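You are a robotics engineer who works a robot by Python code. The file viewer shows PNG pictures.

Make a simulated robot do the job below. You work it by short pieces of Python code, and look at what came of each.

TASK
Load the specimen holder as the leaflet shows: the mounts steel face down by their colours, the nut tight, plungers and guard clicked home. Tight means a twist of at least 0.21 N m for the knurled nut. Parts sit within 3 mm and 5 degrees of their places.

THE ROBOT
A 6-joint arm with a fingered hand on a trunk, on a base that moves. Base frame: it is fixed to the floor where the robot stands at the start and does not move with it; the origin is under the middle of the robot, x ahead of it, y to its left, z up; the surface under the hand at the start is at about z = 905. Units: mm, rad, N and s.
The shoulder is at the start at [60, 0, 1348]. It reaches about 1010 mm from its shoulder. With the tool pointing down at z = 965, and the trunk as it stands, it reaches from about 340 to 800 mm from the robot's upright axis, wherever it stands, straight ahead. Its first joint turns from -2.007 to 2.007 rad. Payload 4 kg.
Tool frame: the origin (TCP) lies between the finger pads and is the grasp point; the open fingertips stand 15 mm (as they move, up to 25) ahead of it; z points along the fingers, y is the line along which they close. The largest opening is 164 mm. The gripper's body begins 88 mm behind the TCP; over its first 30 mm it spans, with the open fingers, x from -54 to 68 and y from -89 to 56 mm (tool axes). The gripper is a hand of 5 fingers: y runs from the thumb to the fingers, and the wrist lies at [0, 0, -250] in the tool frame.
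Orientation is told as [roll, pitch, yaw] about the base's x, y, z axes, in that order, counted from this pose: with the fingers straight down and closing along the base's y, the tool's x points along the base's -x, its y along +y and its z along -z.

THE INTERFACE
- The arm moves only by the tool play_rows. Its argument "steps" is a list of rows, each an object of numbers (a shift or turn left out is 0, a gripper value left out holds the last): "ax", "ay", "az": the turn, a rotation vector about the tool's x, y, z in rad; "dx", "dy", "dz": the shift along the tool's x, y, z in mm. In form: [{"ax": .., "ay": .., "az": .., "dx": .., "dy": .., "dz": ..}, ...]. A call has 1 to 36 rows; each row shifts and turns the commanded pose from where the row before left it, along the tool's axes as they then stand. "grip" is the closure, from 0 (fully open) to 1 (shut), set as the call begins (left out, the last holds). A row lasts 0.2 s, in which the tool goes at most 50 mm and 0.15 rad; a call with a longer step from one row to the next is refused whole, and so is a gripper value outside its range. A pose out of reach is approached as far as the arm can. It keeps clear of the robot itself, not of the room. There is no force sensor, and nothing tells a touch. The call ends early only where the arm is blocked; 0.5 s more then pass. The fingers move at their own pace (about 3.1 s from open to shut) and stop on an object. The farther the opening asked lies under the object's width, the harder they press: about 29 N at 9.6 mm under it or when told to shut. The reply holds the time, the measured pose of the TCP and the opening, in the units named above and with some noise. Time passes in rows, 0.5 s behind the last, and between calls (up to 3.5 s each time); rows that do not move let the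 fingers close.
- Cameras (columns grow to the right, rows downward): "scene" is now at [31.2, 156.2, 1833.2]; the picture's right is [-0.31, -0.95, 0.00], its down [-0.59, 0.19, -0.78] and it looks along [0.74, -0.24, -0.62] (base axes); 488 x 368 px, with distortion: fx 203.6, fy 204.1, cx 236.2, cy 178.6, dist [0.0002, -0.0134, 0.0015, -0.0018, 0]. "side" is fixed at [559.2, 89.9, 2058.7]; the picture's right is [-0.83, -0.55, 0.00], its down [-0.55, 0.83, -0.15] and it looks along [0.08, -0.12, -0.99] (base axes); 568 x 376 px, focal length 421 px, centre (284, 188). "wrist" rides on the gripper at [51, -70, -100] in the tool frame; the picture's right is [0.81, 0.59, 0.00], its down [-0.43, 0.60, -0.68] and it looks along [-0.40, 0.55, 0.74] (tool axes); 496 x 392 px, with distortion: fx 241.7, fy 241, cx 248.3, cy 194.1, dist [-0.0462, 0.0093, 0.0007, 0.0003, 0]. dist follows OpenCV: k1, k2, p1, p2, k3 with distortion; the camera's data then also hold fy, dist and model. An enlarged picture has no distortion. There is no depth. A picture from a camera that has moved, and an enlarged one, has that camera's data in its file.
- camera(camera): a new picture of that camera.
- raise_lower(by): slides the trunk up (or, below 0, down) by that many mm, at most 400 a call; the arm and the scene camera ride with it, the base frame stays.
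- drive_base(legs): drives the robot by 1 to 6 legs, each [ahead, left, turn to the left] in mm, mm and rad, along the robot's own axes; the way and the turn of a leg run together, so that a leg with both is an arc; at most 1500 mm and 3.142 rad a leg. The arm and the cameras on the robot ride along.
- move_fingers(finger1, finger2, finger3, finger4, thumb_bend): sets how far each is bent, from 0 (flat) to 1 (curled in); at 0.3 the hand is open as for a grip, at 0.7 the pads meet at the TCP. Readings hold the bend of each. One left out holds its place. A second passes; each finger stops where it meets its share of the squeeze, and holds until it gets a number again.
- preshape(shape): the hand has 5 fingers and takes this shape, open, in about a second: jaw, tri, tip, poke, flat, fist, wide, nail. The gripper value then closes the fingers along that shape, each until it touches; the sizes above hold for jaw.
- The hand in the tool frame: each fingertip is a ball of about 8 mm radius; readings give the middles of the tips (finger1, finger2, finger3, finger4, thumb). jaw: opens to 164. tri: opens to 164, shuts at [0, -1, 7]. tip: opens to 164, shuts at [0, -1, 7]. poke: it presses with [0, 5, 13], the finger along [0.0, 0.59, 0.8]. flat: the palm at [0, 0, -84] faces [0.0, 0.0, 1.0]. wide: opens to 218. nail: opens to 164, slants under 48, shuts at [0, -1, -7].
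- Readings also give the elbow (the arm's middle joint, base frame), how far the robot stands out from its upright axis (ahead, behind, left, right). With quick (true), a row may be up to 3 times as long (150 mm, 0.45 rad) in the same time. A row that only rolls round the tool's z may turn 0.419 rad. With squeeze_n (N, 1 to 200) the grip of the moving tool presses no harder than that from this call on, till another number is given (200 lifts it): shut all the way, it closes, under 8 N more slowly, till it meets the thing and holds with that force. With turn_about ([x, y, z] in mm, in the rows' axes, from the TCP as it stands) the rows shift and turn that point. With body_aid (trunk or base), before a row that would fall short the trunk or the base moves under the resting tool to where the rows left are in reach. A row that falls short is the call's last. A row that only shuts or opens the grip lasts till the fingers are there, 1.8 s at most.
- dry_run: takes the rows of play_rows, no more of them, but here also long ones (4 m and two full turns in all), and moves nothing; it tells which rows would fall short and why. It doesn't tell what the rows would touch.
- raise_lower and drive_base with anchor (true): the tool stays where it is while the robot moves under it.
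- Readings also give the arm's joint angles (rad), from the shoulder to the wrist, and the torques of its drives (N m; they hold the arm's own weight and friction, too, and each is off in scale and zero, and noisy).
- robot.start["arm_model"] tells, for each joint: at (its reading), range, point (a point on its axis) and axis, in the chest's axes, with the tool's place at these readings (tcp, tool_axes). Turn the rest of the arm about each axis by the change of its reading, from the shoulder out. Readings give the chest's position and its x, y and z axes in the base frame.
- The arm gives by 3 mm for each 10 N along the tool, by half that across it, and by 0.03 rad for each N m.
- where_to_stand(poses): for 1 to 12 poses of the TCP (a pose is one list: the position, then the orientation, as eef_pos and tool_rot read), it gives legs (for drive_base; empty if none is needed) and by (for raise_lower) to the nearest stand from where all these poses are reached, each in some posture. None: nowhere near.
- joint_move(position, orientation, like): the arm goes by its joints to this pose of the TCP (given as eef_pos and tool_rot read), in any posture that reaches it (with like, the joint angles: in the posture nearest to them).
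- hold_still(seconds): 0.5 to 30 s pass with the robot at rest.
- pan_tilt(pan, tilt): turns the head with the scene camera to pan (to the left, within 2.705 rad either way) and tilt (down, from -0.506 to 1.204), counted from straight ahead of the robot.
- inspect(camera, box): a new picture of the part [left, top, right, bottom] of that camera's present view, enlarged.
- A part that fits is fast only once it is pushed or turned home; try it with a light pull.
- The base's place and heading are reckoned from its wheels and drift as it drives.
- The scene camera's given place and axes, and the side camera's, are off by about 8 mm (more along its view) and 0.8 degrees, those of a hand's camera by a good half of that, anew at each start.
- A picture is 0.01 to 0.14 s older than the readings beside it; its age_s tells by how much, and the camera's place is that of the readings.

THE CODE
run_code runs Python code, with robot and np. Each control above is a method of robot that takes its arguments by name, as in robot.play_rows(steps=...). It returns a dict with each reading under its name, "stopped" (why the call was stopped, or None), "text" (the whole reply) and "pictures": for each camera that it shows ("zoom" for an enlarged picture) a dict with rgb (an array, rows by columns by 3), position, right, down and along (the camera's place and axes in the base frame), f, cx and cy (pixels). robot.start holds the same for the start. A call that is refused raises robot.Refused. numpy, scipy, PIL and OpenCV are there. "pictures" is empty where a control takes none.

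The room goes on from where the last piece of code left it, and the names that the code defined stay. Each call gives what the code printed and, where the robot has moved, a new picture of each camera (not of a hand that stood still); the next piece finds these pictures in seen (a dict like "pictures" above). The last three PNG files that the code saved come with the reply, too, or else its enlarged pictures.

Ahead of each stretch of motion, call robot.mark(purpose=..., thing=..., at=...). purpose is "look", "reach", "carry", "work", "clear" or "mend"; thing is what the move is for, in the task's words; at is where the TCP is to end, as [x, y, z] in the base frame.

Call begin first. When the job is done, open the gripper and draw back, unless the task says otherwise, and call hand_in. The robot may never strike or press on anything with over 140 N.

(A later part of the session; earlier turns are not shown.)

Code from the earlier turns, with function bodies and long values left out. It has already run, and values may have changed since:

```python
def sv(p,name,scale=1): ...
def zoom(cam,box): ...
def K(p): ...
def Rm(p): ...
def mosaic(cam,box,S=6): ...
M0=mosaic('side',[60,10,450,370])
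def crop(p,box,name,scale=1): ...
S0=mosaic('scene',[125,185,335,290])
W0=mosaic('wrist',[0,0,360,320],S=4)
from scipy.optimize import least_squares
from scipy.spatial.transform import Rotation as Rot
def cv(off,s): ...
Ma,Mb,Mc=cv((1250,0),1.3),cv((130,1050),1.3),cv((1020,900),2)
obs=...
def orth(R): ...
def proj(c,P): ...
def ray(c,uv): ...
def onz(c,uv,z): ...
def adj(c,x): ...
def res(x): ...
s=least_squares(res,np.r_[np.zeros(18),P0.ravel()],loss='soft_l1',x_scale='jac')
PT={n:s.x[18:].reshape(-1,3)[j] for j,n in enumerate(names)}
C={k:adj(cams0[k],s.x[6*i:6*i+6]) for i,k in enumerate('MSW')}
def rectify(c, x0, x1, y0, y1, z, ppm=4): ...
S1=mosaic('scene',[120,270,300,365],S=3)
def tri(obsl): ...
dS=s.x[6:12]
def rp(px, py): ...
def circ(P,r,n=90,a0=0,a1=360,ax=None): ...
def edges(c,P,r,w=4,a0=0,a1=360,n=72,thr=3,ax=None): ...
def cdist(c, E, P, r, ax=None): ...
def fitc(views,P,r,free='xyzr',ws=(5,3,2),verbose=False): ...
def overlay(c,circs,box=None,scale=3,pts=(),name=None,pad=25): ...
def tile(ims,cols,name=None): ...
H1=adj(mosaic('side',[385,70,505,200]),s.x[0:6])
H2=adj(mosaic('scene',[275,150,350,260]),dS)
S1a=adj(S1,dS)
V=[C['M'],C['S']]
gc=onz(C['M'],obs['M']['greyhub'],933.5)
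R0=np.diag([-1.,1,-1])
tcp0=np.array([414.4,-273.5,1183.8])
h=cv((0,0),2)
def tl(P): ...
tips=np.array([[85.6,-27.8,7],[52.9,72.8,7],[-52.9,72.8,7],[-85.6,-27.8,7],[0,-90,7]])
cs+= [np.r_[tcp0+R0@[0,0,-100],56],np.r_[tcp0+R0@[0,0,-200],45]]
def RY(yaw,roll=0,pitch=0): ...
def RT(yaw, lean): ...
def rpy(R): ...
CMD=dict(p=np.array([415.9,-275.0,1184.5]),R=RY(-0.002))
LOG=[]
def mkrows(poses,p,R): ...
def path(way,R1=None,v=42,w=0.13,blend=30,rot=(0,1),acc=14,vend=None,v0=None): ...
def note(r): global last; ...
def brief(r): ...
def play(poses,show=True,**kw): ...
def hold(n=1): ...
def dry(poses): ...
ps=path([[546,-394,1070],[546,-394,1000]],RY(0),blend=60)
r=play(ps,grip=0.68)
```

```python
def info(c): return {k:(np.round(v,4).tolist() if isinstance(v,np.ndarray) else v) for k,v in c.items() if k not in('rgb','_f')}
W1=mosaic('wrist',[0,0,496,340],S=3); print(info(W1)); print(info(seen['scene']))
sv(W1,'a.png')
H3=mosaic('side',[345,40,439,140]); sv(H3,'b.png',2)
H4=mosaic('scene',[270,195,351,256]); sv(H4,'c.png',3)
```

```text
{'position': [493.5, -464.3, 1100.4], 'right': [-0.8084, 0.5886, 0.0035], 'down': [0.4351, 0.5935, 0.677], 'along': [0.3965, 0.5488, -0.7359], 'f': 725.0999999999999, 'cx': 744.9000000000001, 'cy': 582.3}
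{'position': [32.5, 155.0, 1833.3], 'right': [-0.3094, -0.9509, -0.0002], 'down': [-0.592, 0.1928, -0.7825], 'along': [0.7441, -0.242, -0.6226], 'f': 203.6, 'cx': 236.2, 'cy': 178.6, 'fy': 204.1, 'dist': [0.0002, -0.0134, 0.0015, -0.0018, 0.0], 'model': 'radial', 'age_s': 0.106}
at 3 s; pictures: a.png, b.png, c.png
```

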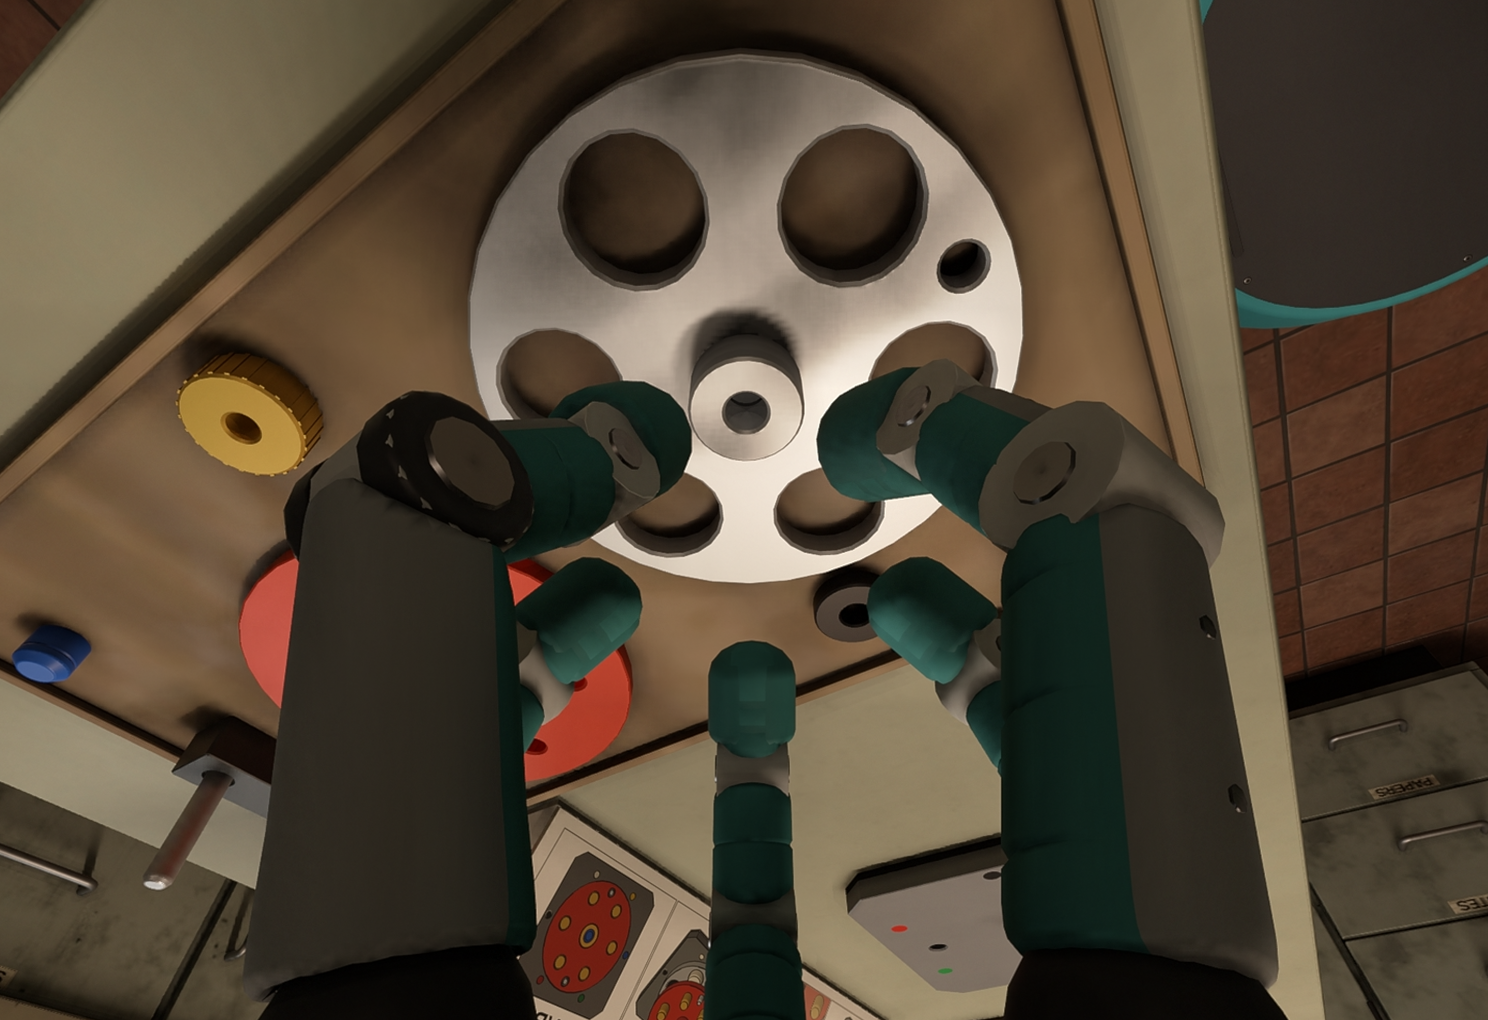

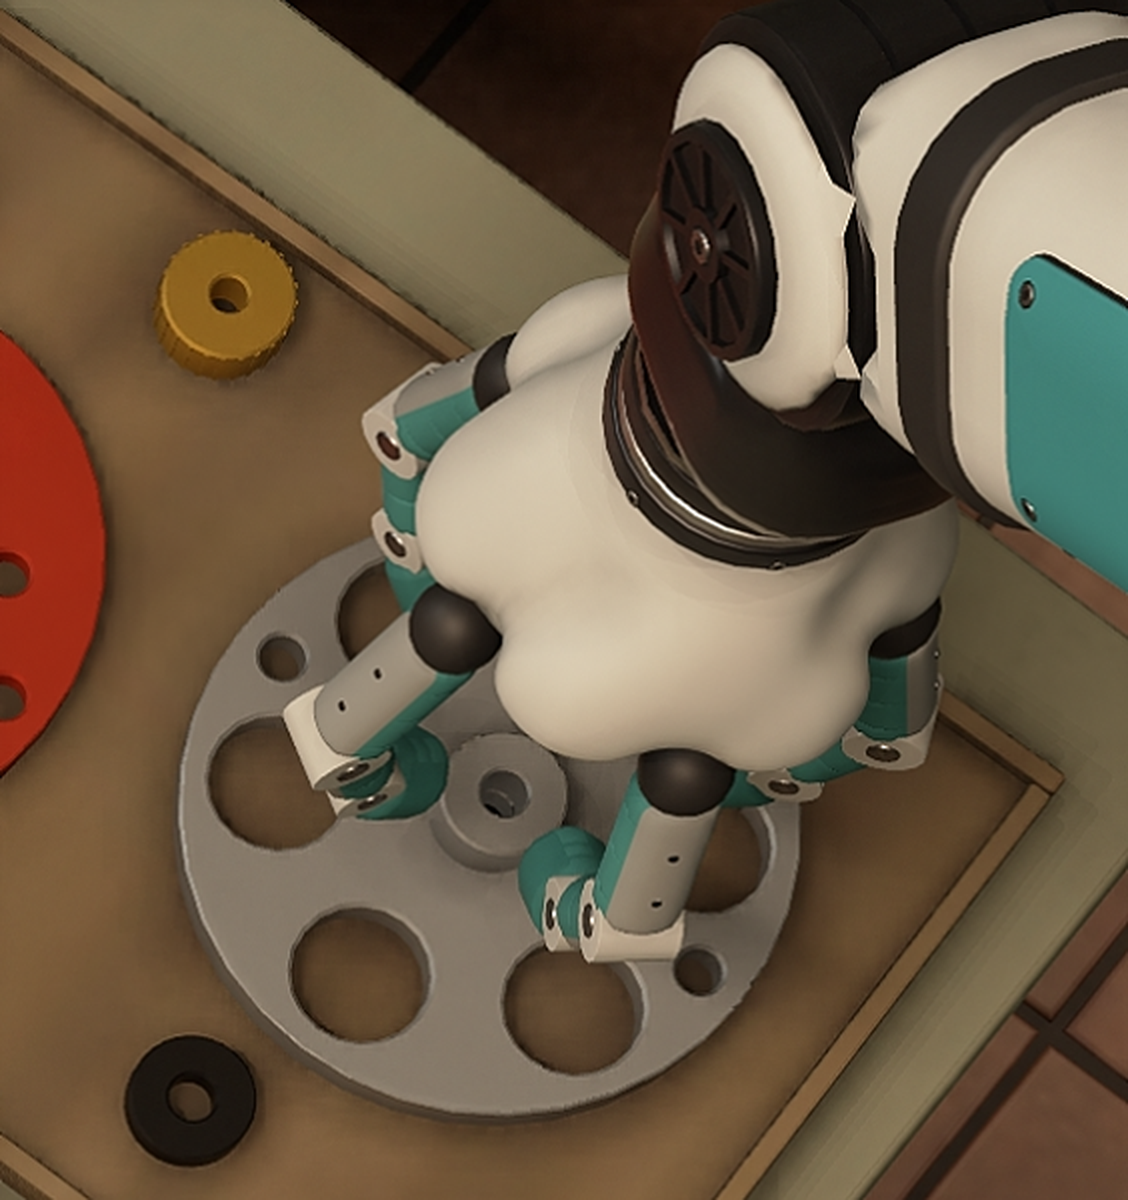

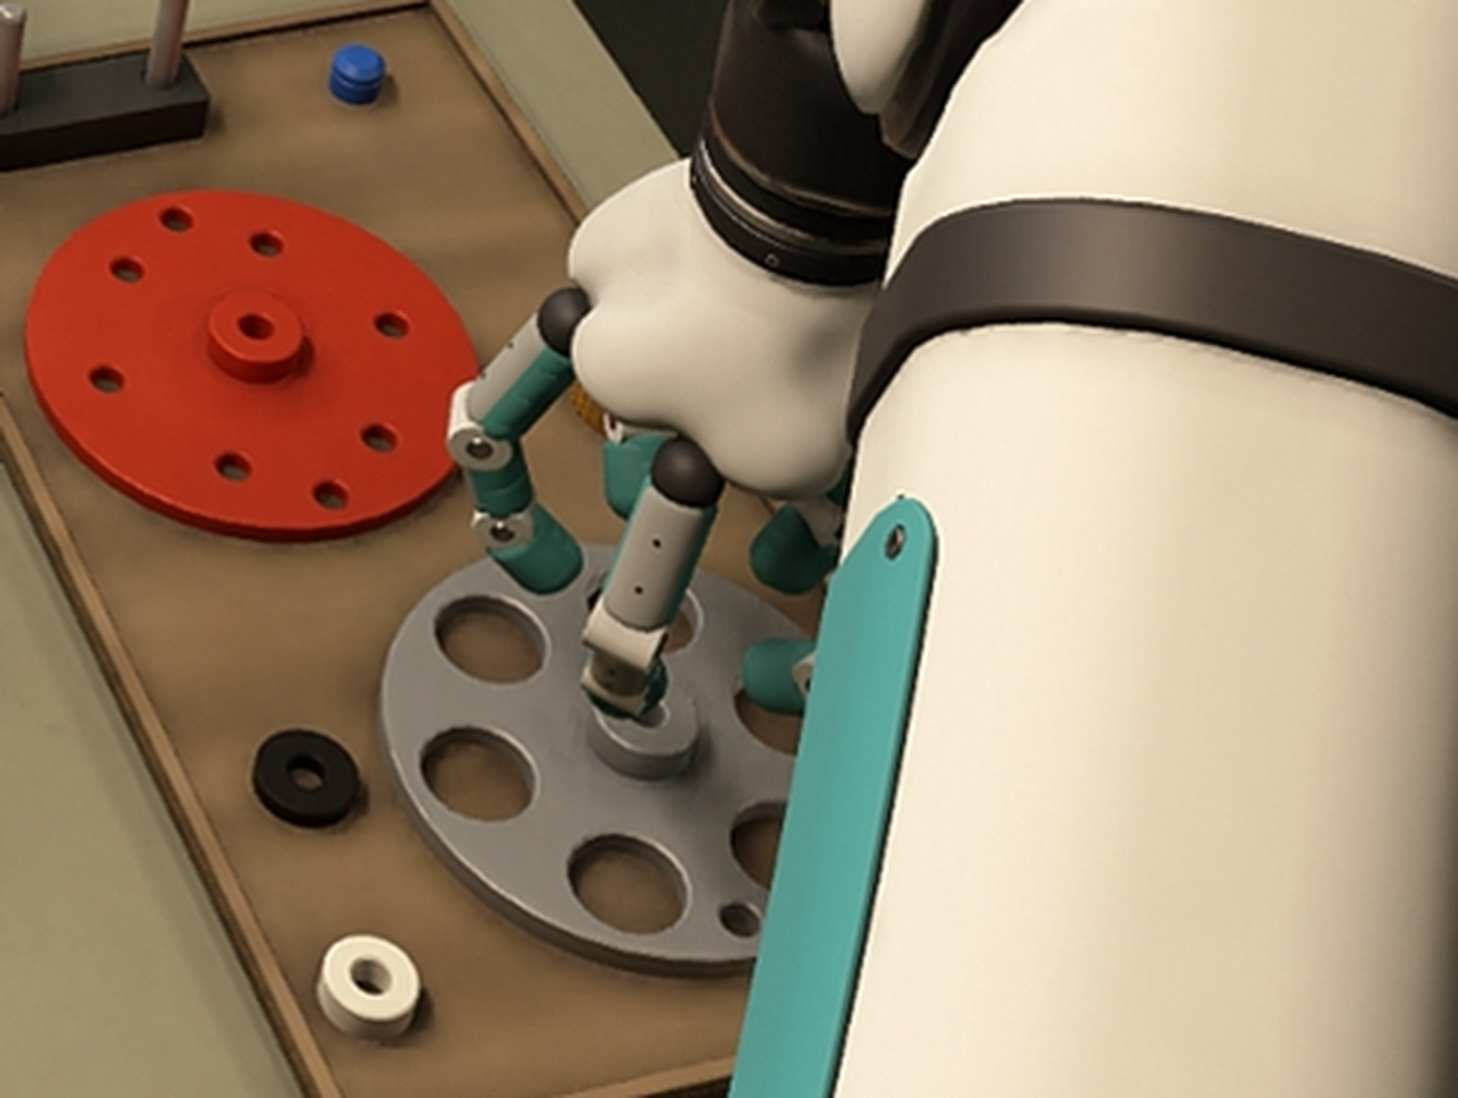

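```python
h2,h3=cv((0,0),2),cv((0,0),3)
def cpt(view,P,r,**k):
    x=fitc([view],P,r,'xyr',**k); return proj(view,x[:3])
# refine the landmark observations by circle fits
RAD=dict(dr=4.9,dk=4.9,dw=4.9,dy=4.9,db=4.9,dg=4.9,hf=5.5,hn=5.5,spacer=5.7,washer=5.5,redhub=5.6,g1=5.6,g2=5.6)
O={'M0':dict(obs['M']),'S0':dict(obs['S']),'W0':dict(obs['W'])}
for k,kk in zip('MSW',['M0','S0','W0']):
    for n in ['dr','dk','dw','dy','db','dg']: O[kk][n]=cpt(C[k],PT[n],4.9)
for n in ['t1','t2','t3','t4','t5']: O['M0'].pop(n)
O['M0'].update(k1=proj(C['M'],[588.47,-419.47,921.5]),k2=proj(C['M'],[543.13,-440.44,921.5]),k4=proj(C['M'],[506.93,-361.86,921.5]),k5=proj(C['M'],[552.22,-340.86,921.5]),k6=proj(C['M'],[592.98,-369.64,921.5]))
O['W1']=dict(greyhub=(746,412),nut=(242,428),cap=(35,668),dow2=(156,883),dr=(899,928),dg=(945,971),hf=(938,947),dk=(993,875),g2=(964,266),washer=(856,616))
O['H3']=dict(greyhub=h2(505,792),nut=h2(230,290),washer=h2(191,1096),g1=h2(282,657),g2=h2(699,970))
O['H4']=dict(cap=h3(358,60),redhub=h3(255,326),washer=h3(307,771),spacer=h3(371,976),r1=h3(176,219),r2=h3(266,243),r3=h3(392,324),r4=h3(379,437),r5=h3(330,494),r6=h3(233,466),r7=h3(106,378),r8=h3(127,269),g2=h3(740,917))
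HF={ # view: list of (finger, feature, side, uv)
'H1':[(4,'h1',0,(520,484)),(4,'h2',0,(461,469)),(4,'h3',0,(354,459)),(4,'h4',0,(326,463)),(4,'m',-1,(375,525)),(4,'d',-1,(281,532)),(3,'h1',0,(417,909)),(3,'h2',0,(344,945)),(3,'h3',0,(217,1013)),(3,'h4',0,(182,1032)),(3,'m',-1,(315,1022)),(3,'d',-1,(195,1088)),
 (2,'h1',0,(814,1161)),(2,'h2',0,(789,1227)),(2,'h3',0,(734,1343)),(2,'h4',0,(713,1372)),(2,'m',1,(692,1265)),(2,'d',1,(634,1365)),(1,'h1',0,(1160,882)),(1,'h2',0,(1177,914)),(1,'m',1,(1127,997)),(1,'d',1,(1109,1053))],
'H2':[(3,'h1',0,(269,745)),(3,'h2',0,(234,766)),(3,'m',-1,(211,823)),(3,'d',-1,(158,878)),(2,'h1',0,(406,930)),(2,'h2',0,(386,977)),(2,'h3',0,(347,1070)),(2,'h4',0,(335,1097))],
'H3':[(4,'m',-1,(387,446)),(4,'d',-1,(394,543)),(3,'h1',0,(378,673)),(3,'h2',0,(342,706)),(3,'m',-1,(352,771)),(3,'d',-1,(371,802)),(2,'h1',0,(673,859)),(2,'h2',0,(657,904)),(2,'m',1,(589,920)),(2,'d',1,(550,913)),(1,'m',1,(882,752)),(1,'d',1,(784,786)),(1,'h1',0,(937,653)),(1,'h2',0,(939,686))],
'H4':[(3,'m',-1,(476,447)),(3,'d',-1,(503,532)),(3,'h1',0,(509,345)),(3,'h2',0,(484,375)),(2,'h1',0,(656,543)),(2,'h2',0,(638,589))],
'W1':[(5,'d',1,(624,447)),(1,'m',-1,(1044,473)),(1,'d',-1,(912,407)),(1,'h1',0,(1236,797)),(1,'h2',0,(1208,627))],
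'W0':[(5,'d',1,(482,254))]}
for k,f in dict(H1=h2,H2=h2,H3=h2,H4=h3).items(): HF[k]=[(a,b,c_,f(*uv)) for a,b,c_,uv in HF[k]]
def rawlike(c,ref): 
    o=dict(c); 
    for k in ['position','right','down','along']: o[k]=ref[k]
    return o
VW=dict(M0=(M0,'side',0),S0=(S0,'scene',0),W0=(W0,'wrist',0),H1=(rawlike(H1,M0),'side',0),H2=(rawlike(H2,S0),'scene',0),W1=(W1,'wrist',1),H3=(H3,'side',1),H4=(H4,'scene',1))
PHI={1:-18,2:54,3:126,4:198,5:270}
def fpt(fi,r,z,s_):
    a=np.radians(PHI[fi]); return np.array([r*np.cos(a)-s_*np.sin(a),r*np.sin(a)+s_*np.cos(a),z])
a_=np.radians(36); MN_R=np.array([[np.cos(a_),np.sin(a_),0],[-0.7364*np.sin(a_),0.7364*np.cos(a_),-0.6766],[-0.6766*np.sin(a_),0.6766*np.cos(a_),0.7364]]); MN_p=np.array([51.,-70,-100])
TP0=[(np.array([415.6,-274.7,1184.4]),RY(-0.001,0,0.002)),(np.array([545.7,-393.6,1000]),RY(-0.001,0.001,0.003))]
from collections import Counter
cnt=Counter(n for o in O.values() for n in o); nm2=[n for n in cnt if cnt[n]>=2]
for n in nm2:
    if n not in PT: PT[n]=onz(C['M'],O['M0'][n],933 if 'hub' in n else 920)
feats=sorted({(VW[v][2],b) for v in HF for a,b,c_,uv in HF[v]})
F0={(0,'h1'):(62,-80),(0,'h2'):(70,-67),(0,'h3'):(85,-40),(0,'h4'):(89,-30),(0,'m'):(74,-49),(0,'d'):(87,-17),(1,'h1'):(58,-76),(1,'h2'):(62,-62),(1,'m'):(60,-42),(1,'d'):(45,-13)}
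def unpack(x):
    d=dict(side=x[0:6],scene=x[6:12],mount=x[12:18],t=[x[18:24],x[24:30]],sc1=x[30:36],sw=x[36:38]); i=38
    d['F']={f:x[i+2*j:i+2*j+2] for j,f in enumerate(feats)}; i+=2*len(feats)
    d['P']={n:x[i+3*j:i+3*j+3] for j,n in enumerate(nm2)}
    d['T']=[(TP0[k][0]+d['t'][k][:3],Rot.from_rotvec(d['t'][k][3:]).as_matrix()@TP0[k][1]) for k in (0,1)]
    d['mp']=MN_p+d['mount'][:3]; d['mR']=orth(MN_R)@Rot.from_rotvec(d['mount'][3:]).as_matrix().T
    d['cam']={}
    for v,(c,ty,k) in VW.items():
        if ty=='side': o=adj(c,d['side'])
        elif ty=='scene': o=adj(c,d['scene']+(d['sc1'] if k else 0))
        else:
            p,R=d['T'][k]; o=dict(c); o['position']=p+R@d['mp']; o['right'],o['down'],o['along']=d['mR']@R.T
        d['cam'][v]=o
    return d
def res2(x,rep=False):
    d=unpack(x); r=[]
    for v,o in O.items():
        ns=[n for n in o if n in d['P']]; e=proj(d['cam'][v],np.array([d['P'][n] for n in ns]))-np.array([o[n] for n in ns]); r.append(e.ravel()/0.5)
        if rep: print(v,{n:e_.round(1).tolist() for n,e_ in zip(ns,e) if np.abs(e_).max()>0.9})
    for v,l in HF.items():
        k=VW[v][2]; p,R=d['T'][k]
        X=np.array([p+R@fpt(a,*d['F'][(k,b)],c_*d['sw'][0 if b=='m' else 1]) for a,b,c_,uv in l]); e=proj(d['cam'][v],X)-np.array([q[3] for q in l]); r.append(e.ravel()/(3 if v[0]=='W' else 0.7))
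        if rep: print(v,'hand',e.round(1).tolist())
    r+=[d['side']/[7,7,10,.01,.01,.01],d['scene']/[7,7,7,.01,.01,.01],d['mount']/[4,4,4,.006,.006,.006],d['t'][0]/[.8,.8,.8,.003,.003,.003],d['t'][1]/[.8,.8,.8,.003,.003,.003],d['sc1']/[1.5,1.5,1,.001,.001,.001]]
    for g,sg in ((['dr','dk','dw','dy','db','dg'],.05),(['mr','mk','mw','my','mb','mg'],.2),(['p1','p2','p3','p4','p5','p6'],.2),(['r%d'%i for i in range(1,9)],.3)):
        zz=np.array([d['P'][n][2] for n in g]); r.append((zz-zz.mean())/sg)
    return np.concatenate(r)
x0=np.r_[s.x[:12],np.zeros(24),10,9,np.ravel([F0[f] for f in feats]),np.ravel([PT[n] for n in nm2])]
s2=least_squares(res2,x0,loss='soft_l1',x_scale='jac'); d=unpack(s2.x); res2(s2.x,True); print(s2.cost)
k57=np.array([1,1,1,57.3,57.3,57.3])
for k in ['side','scene','mount','sc1']: print(k,d[k]*k57)
print(d['t'][0]*k57,d['t'][1]*k57,d['sw']); print(d['F'])
for n in nm2: print(n,d['P'][n])
```

```text
M0 {}
S0 {'mr': [-0.4, 1.3]}
W0 {'washer': [0.2, 0.9]}
W1 {'cap': [1.3, -0.1]}
H3 {'nut': [-0.3, 1.8]}
H4 {}
H1 hand [[0.1, -0.4], [0.1, -0.1], [0.1, -0.1], [-0.7, 0.0], [0.4, 0.2], [-0.9, -0.1], [-0.3, -0.2], [0.2, -0.1], [-0.3, -0.1], [0.2, 0.1], [0.2, 1.6], [1.0, -0.9], [0.0, -0.3], [0.2, 0.2], [-0.3, -0.2], [0.3, -0.2], [0.7, 0.5], [0.3, 0.5], [-0.3, -0.0], [-0.4, 0.5], [0.1, -0.5], [0.6, 0.1]]
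H2 hand [[-0.2, -0.0], [-0.4, -0.3], [0.0, 0.8], [-0.2, 0.9], [-0.0, 0.1], [-0.2, -0.1], [-0.3, -0.4], [0.0, 0.0]]
H3 hand [[0.5, -0.9], [0.1, -0.1], [-0.1, 0.1], [-0.3, -0.2], [0.0, 0.1], [0.3, -0.7], [0.2, -0.0], [-0.3, -0.1], [-0.4, 0.1], [-0.3, -0.1], [0.1, 0.2], [-0.5, 0.0], [-0.1, 0.2], [-0.8, -0.7]]
H4 hand [[0.9, 0.6], [-0.4, -0.1], [0.5, -0.0], [-0.4, 0.1], [0.2, -0.2], [-0.0, 0.1]]
W1 hand [[-22.9, -39.8], [-0.3, -0.1], [1.2, 0.2], [0.5, -0.2], [1.4, -0.3]]
W0 hand [[4.2, 1.2]]
78.59307430724425
side [ 0.06  2.17 -0.52 -0.09 -0.09  0.38]
scene [-0.36 -3.61 -6.7  -0.21 -0.12  0.27]
mount [  4.99 -10.12  -1.85  -0.24  -0.17  -0.02]
sc1 [-0.31  0.51 -0.03  0.02 -0.02 -0.04]
[ 0.32  0.4   0.18  0.   -0.01 -0.02] [-0.32 -0.38 -0.11 -0.   -0.13  0.01] [8.71 8.07]
{(0, 'd'): array([ 86.38, -12.83]), (0, 'h1'): array([ 63.44, -76.51]), (0, 'h2'): array([ 72.04, -64.19]), (0, 'h3'): array([ 86.52, -36.58]), (0, 'h4'): array([ 89.88, -26.87]), (0, 'm'): array([ 74.64, -44.89]), (1, 'd'): array([49.58, -7.61]), (1, 'h1'): array([ 60.11, -72.75]), (1, 'h2'): array([ 64.92, -58.76]), (1, 'm'): array([ 61.6 , -39.11])}
dr [682.1  -47.96 920.56]
dk [607.44 -81.58 920.57]
dw [541.05 -33.82 920.57]
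dy [549.12  47.62 920.57]
db [623.67  81.25 920.57]
dg [690.14  33.52 920.57]
hf [676.13  -6.28 920.09]
hn [555.24   5.87 919.93]
stud [ 615.9    -0.14 1010.29]
spacer [ 498.42 -283.99  922.89]
washer [ 565.72 -301.68  920.44]
dow1 [ 832.87 -327.17  977.3 ]
dow2 [ 828.83 -386.85  977.76]
nut [ 663.08 -470.77  926.26]
cap [ 820.35 -461.87  927.45]
redhub [ 715.26 -363.62  932.8 ]
greyhub [ 544.32 -397.88  936.77]
r1 [ 775.56 -367.71  920.7 ]
r2 [ 756.25 -391.51  920.68]
r3 [ 711.19 -413.09  920.5 ]
r4 [ 669.95 -384.92  920.68]
r5 [ 654.27 -358.44  920.67]
r6 [ 673.63 -335.05  920.69]
r7 [ 718.71 -313.36  920.68]
r8 [ 759.83 -341.63  920.69]
g1 [ 604.85 -402.46  923.73]
g2 [ 483.67 -392.29  922.66]
mr [604.27 290.32 930.39]
mg [656.51 284.49 930.36]
mb [670.8  402.95 930.41]
my [788.16 353.69 930.36]
mk [749.48 271.97 930.39]
mw [938.99 202.89 930.41]
p1 [900.   222.48 949.51]
p2 [909.34 286.5  949.54]
p3 [919.15 350.48 949.53]
p4 [821.09 234.48 949.56]
p5 [830.44 298.52 949.57]
p6 [840.27 362.47 949.56]
at 3 s; pictures: none, as the robot has not moved
```

```python
CAL=d; CM=d['cam']; PT=dict(d['P']); MP,MR=d['mp'].copy(),d['mR'].copy()
for c in CM.values(): c.pop('_f',None)
V=[CM['W1'],CM['M0']]
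hub=fitc(V,PT['greyhub'],14.5,verbose=True); print('hub',hub, fitc(V,PT['greyhub'],5.6,verbose=True))
rim=fitc(V,[544.3,-397.5,923],72.6,verbose=True); print('rim',rim)
pk=[]
for k in range(6):
    a=np.radians(-4.9+30+60*k); pk.append(fitc(V,rim[:3]+50*np.array([np.cos(a),np.sin(a),0]),16.4,verbose=True)); print(pk[-1],np.linalg.norm(pk[-1][:2]-rim[:2]))
p1,R1=d['T'][1]
tp=[np.r_[p1+R1@np.array(t),8] for t in last['fingertips']]
overlay(CM['W1'],[hub,rim,np.r_[hub[:2],rim[2],hub[3]],np.r_[rim[:2],rim[2]-10,rim[3]]]+pk+tp,box=[400,20,1100,800],scale=2,name='a.png',pts=[t[:3] for t in tp])
overlay(CM['H4'],[hub,rim,np.r_[hub[:2],rim[2],hub[3]],np.r_[rim[:2],rim[2]-10,rim[3]]]+tp,box=[100,120,300,340],scale=6,name='b.png',pts=[t[:3] for t in tp]);
```

```text
n [71, 72] med 0.43
n [72, 53] med 0.14
hub [ 544.5  -397.26  936.31   14.46] [ 544.8  -397.24  935.77    6.23]
n [47, 67] med 0.26
rim [ 544.34 -397.71  922.21   72.6 ]
n [44, 72] med 0.27
[ 589.4  -375.99  922.86   16.4 ] 50.022729925028415
n [37, 72] med 0.25
[ 548.71 -347.37  922.85   16.41] 50.53053055367322
n [33, 72] med 0.26
[ 503.46 -369.15  921.13   16.36] 49.867800776046884
n [72, 40] med 0.24
[ 499.21 -418.87  923.1    17.14] 49.84415499358482
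n [57, 72] med 0.37
[ 539.84 -446.77  923.06   16.46] 49.263152256591916
n [43, 72] med 0.19
[ 585.07 -426.2   921.96   16.41] 49.7015561128957
at 3 s; pictures: a.png, b.png
```

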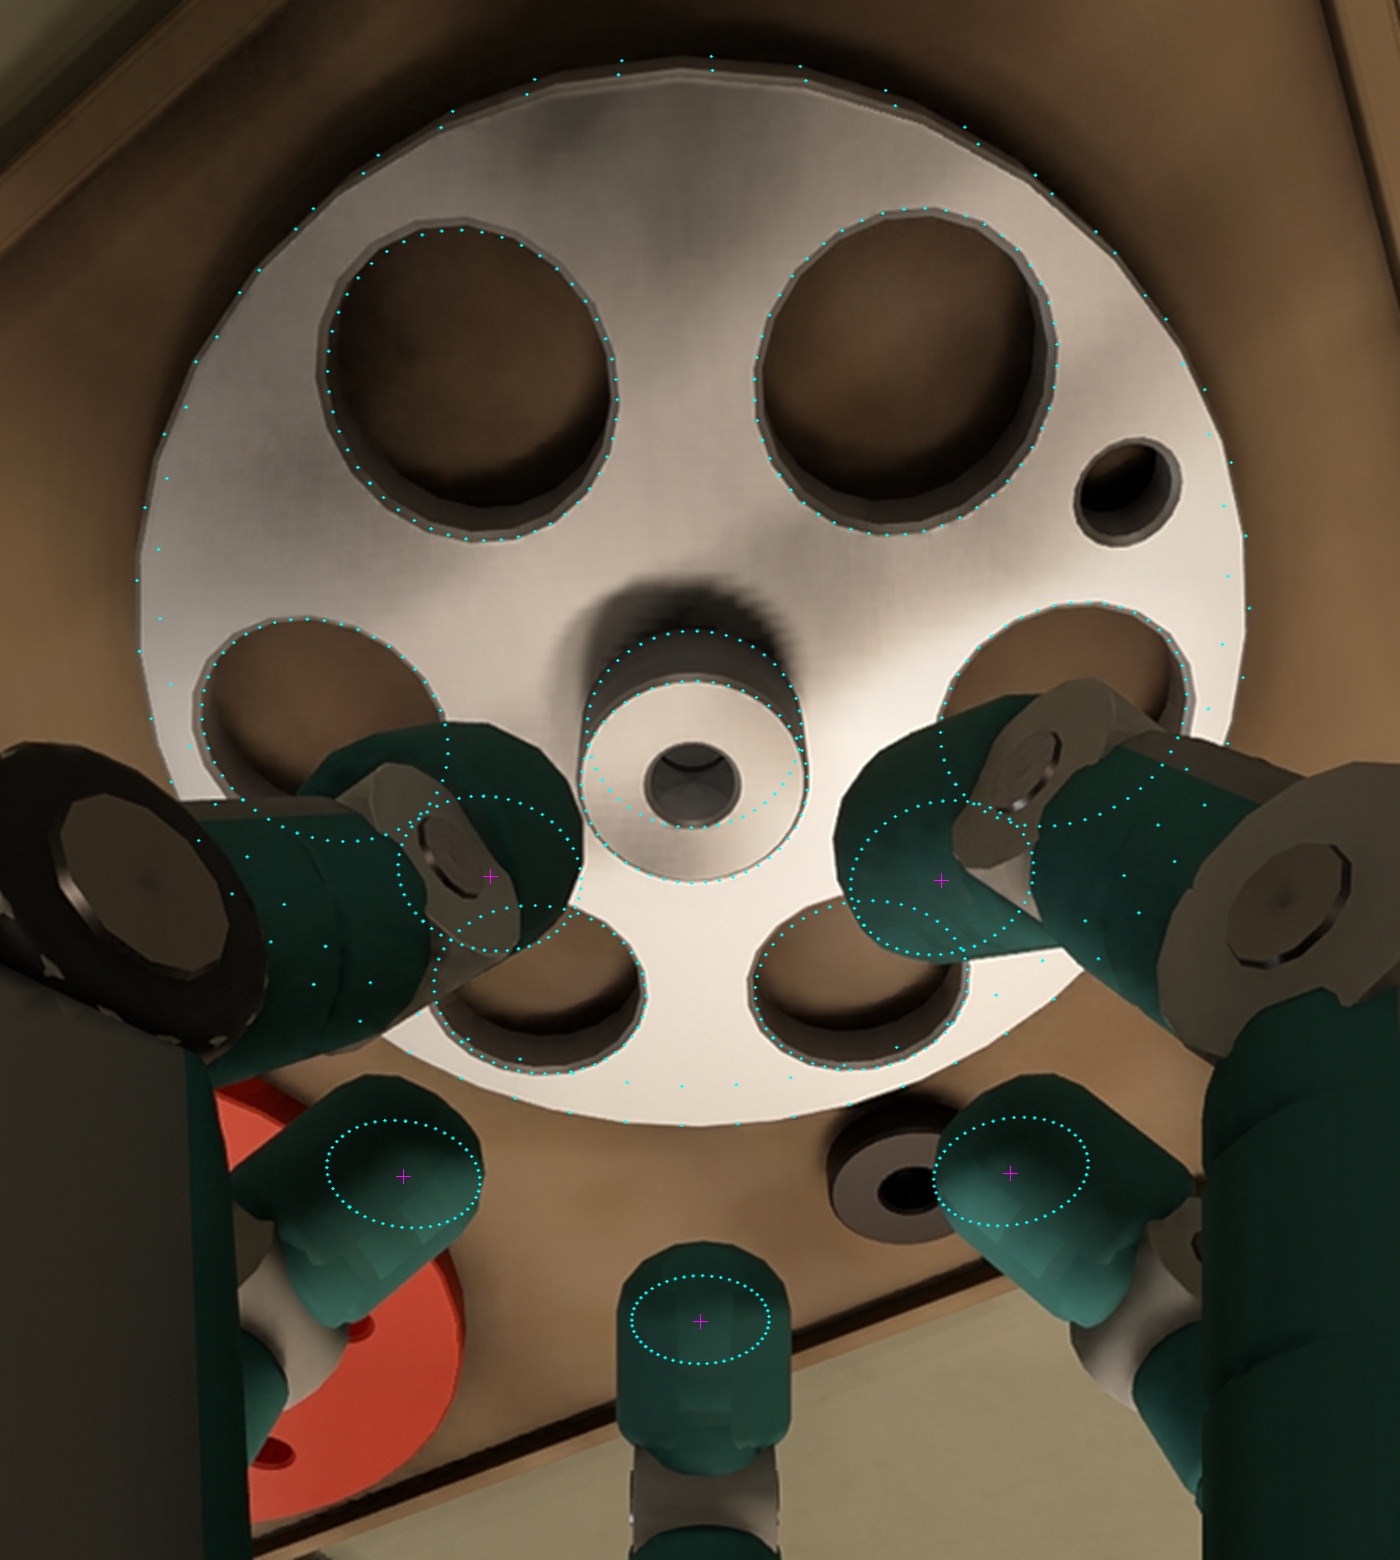

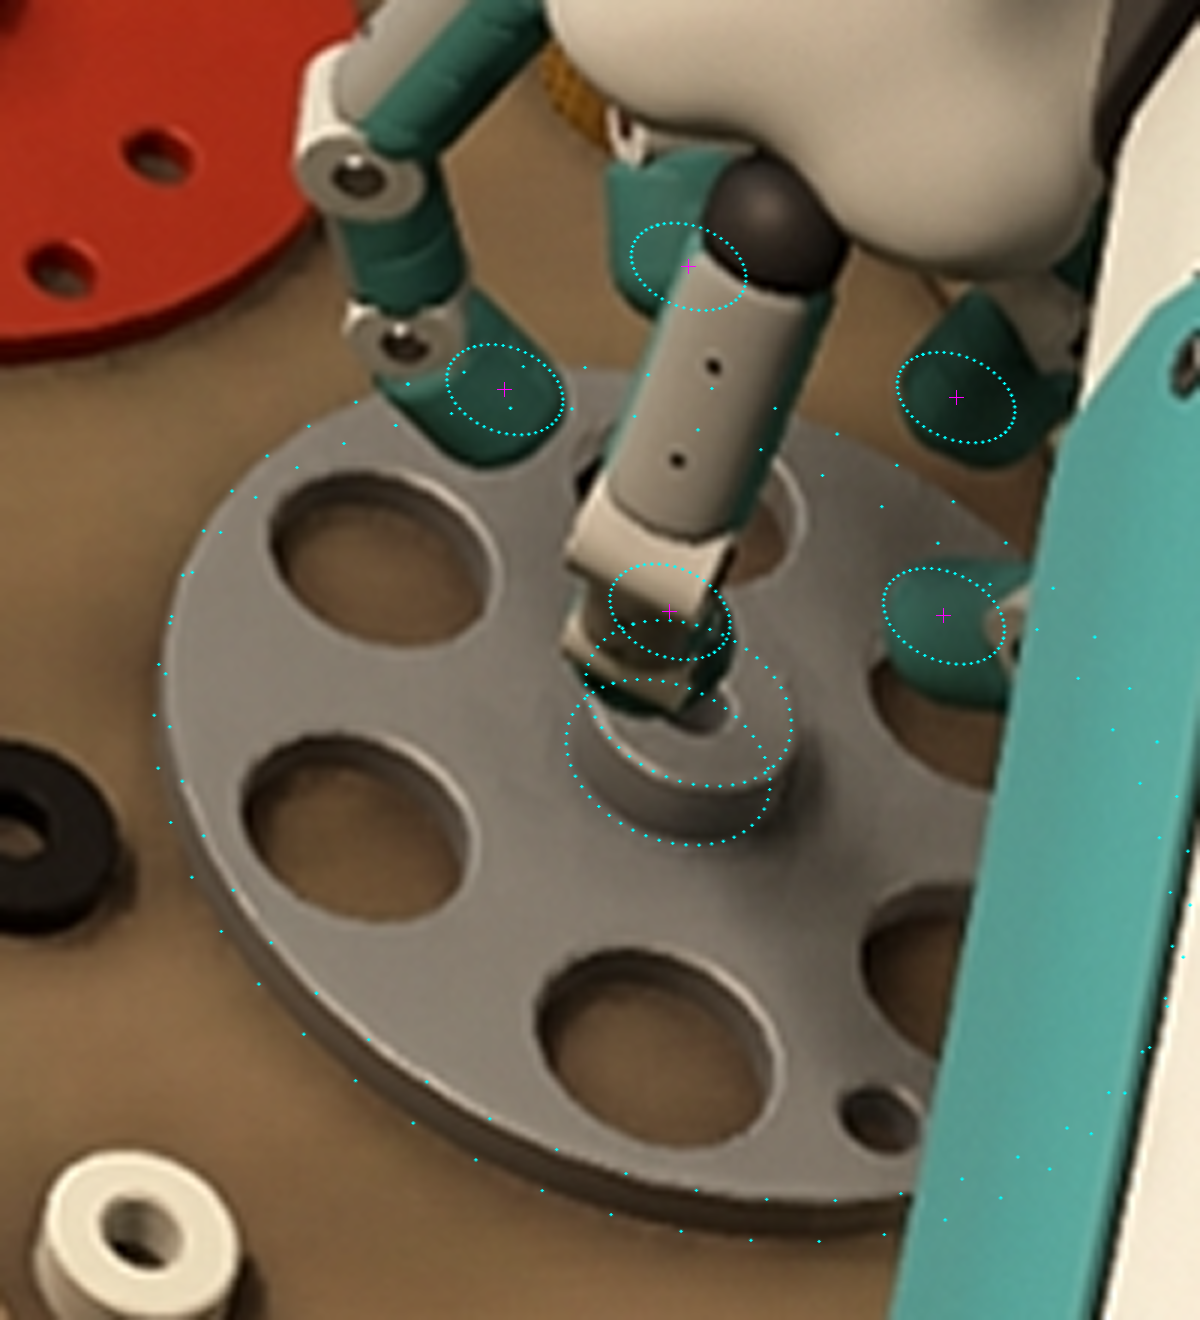

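```python
robot.mark(purpose='reach',thing='holder disc',at=[545,-397.5,939])
r=play(path([[545,-397.5,975],[545,-397.5,939]],v=25,acc=10))
r=play(hold(1),grip=1.0); print(r['fingertips'],r['bend'])
def wcam(c,T):
    p,R=T; o={k:v for k,v in c.items() if k!='_f'}; o['position']=p+R@MP; o['right'],o['down'],o['along']=MR@R.T; return o
def toolrep(c):  # tool pose implied by the wrist camera's reported pose
    R=orth(Rm(c)).T@orth(MN_R); return np.array(c['position'])-R@MN_p,R
W2=mosaic('wrist',[80,20,420,300],S=3); T=toolrep(W2); print(T[0],rpy(T[1])*1000)
sv(W2,'a.png',1.4)
H5=mosaic('scene',[270,205,351,266]); sv(H5,'b.png',3)
```

```text
t 4.5 stopped None pos [544.1, -395.6, 937.9] cmd [ 545.  -397.5  939. ] rot [0.001, 0.004, -0.001] cmdrot [0.0, 0.0, -0.0] w 52.8 q [0.686, 1.101, 0.0, 1.335, 0.0, 0.707, -2.257] tq [-0.94, -27.57, 0.81, -5.96, -0.16, -0.14, 0.15]
t 6.0 stopped None pos [545.0, -397.0, 937.7] cmd [ 545.  -397.5  939. ] rot [-0.001, 0.004, -0.001] cmdrot [0.0, 0.0, -0.0] w 26.1 q [0.688, 1.103, 0.0, 1.333, 0.0, 0.705, -2.257] tq [-0.87, -26.45, 0.76, -5.44, -0.16, 0.24, 0.17]
[[19.0, -5.2, 6.0], [10.7, 16.2, 5.7], [-10.8, 16.1, 6.3], [-18.5, -5.7, 6.2], [0.3, -20.1, 6.1]] [0.65, 0.65, 0.65, 0.64, 0.63]
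[ 544.32 -396.92  938.64] [1.09 0.8  1.45]
at 6 s; pictures: scene, wrist, side, a.png, b.png
```

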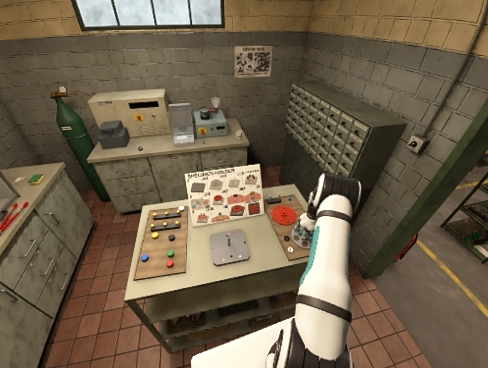

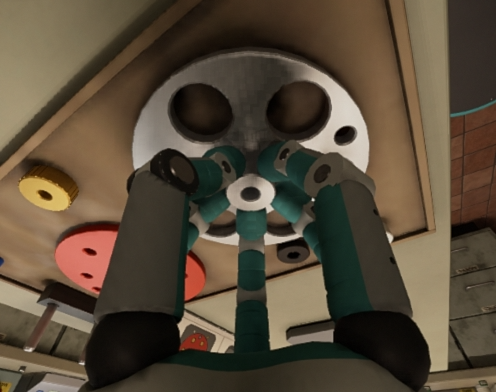

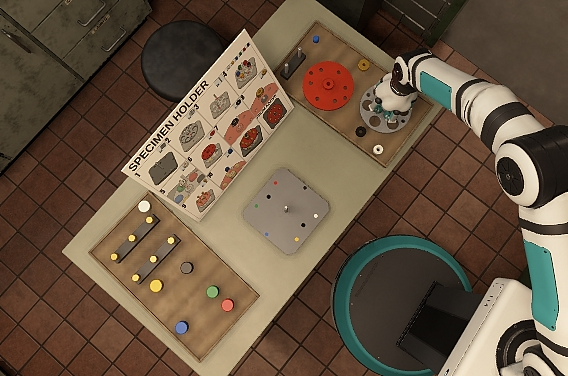

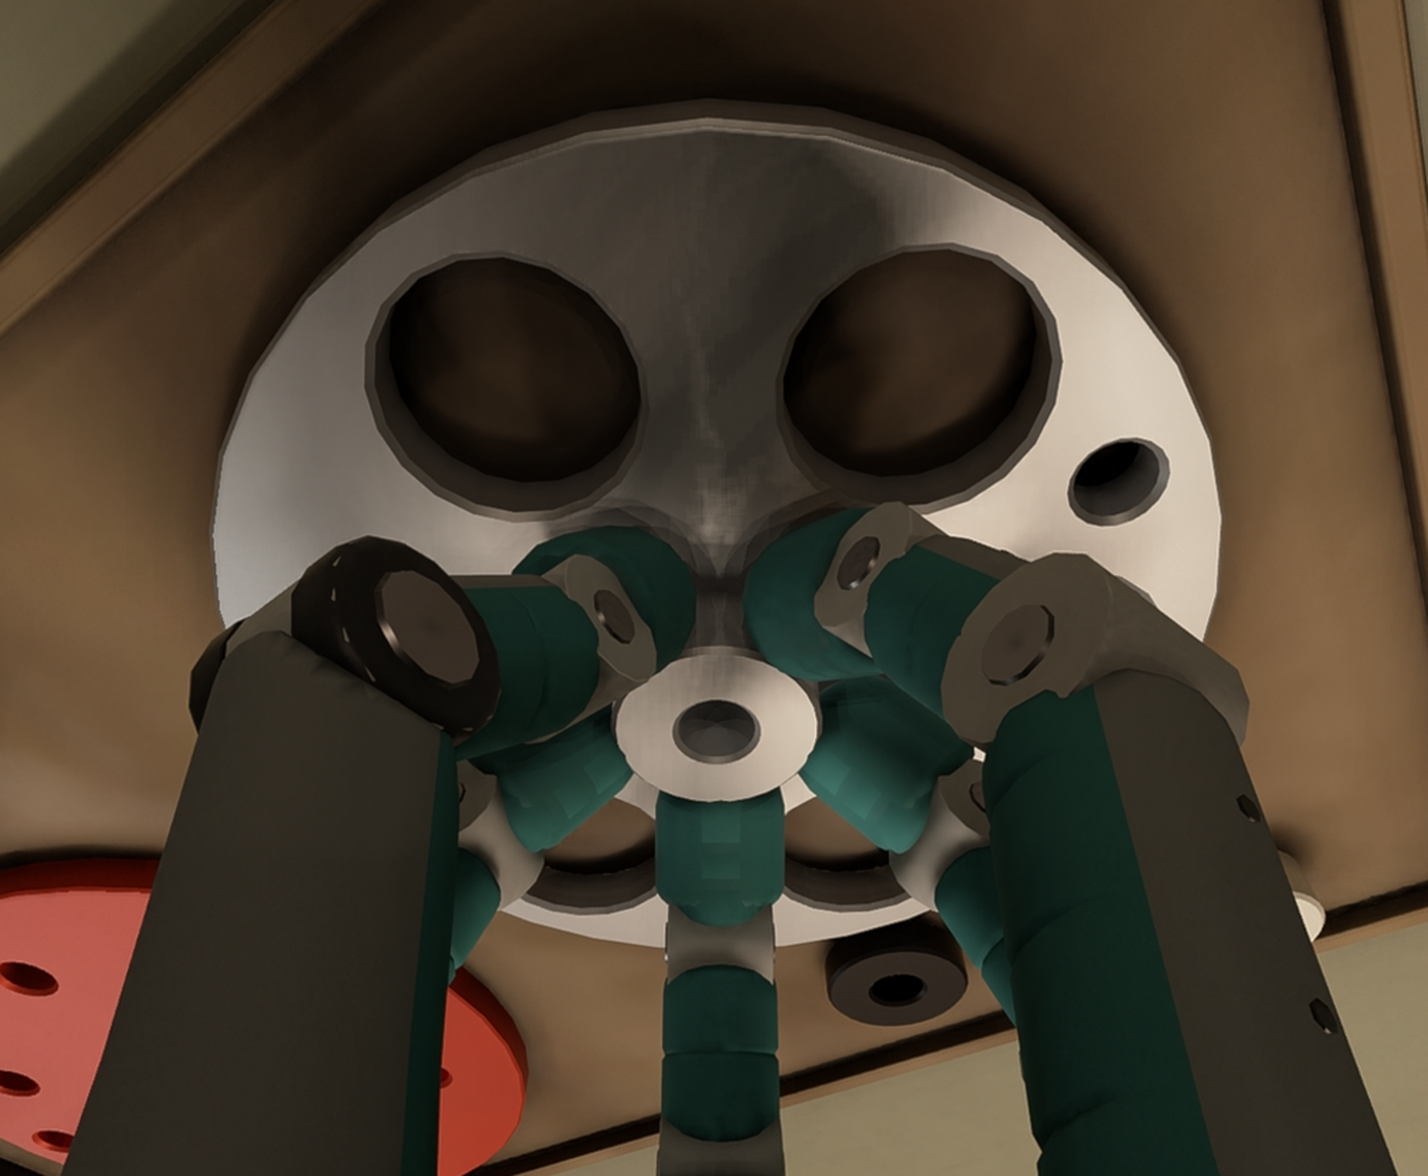

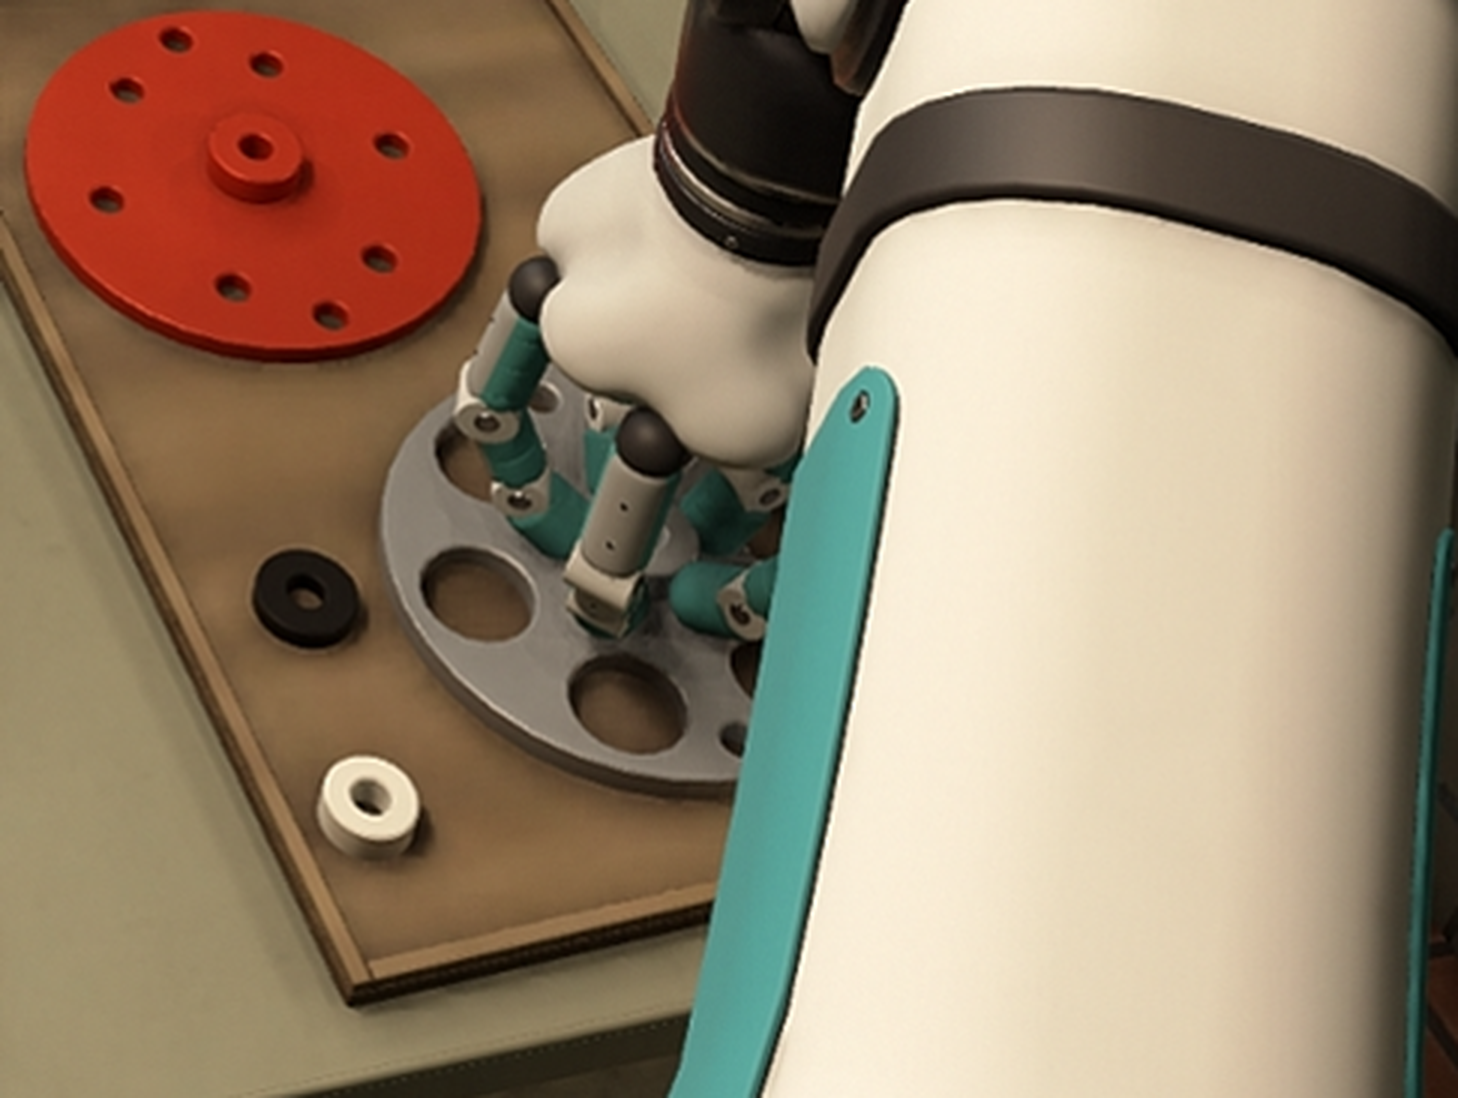

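```python
robot.mark(purpose='carry',thing='holder disc',at=[616,0,946])
ps=path([[545,-397.5,1062],[616.3,-0.3,1062],[616.3,-0.3,1045]],RY(-0.016),v=40,acc=10,blend=70,rot=(0.2,0.9))
r=play(ps); print(r['fingertips'])
W3=mosaic('wrist',[80,0,420,300],S=3); T=toolrep(W3); print(T[0],rpy(T[1])*1000)
sv(W3,'a.png',1.4)
H6=mosaic('scene',[190,195,271,275]); sv(H6,'b.png',3)
H7=mosaic('side',[235,150,345,262]); sv(H7,'c.png',2)
```

```text
t 10.5 stopped None pos [615.0, -1.1, 1046.2] cmd [ 616.3   -0.3 1045. ] rot [-0.003, 0.004, -0.008] cmdrot [0.0, 0.0, -0.016] w 25.9 q [0.002, 0.733, 0.0, 1.717, -0.003, 0.693, -1.56] tq [-0.67, -27.83, 0.69, -8.28, -0.08, 0.02, 0.05]
[[16.2, -4.0, 5.1], [9.4, 13.6, 4.6], [-9.4, 12.5, 5.8], [-15.9, -5.3, 4.4], [0.2, -16.1, 3.4]]
[ 614.79   -1.48 1047.03] [ -1.54   3.26 -10.35]
at 11 s; pictures: scene, wrist, side, a.png, b.png, c.png
```

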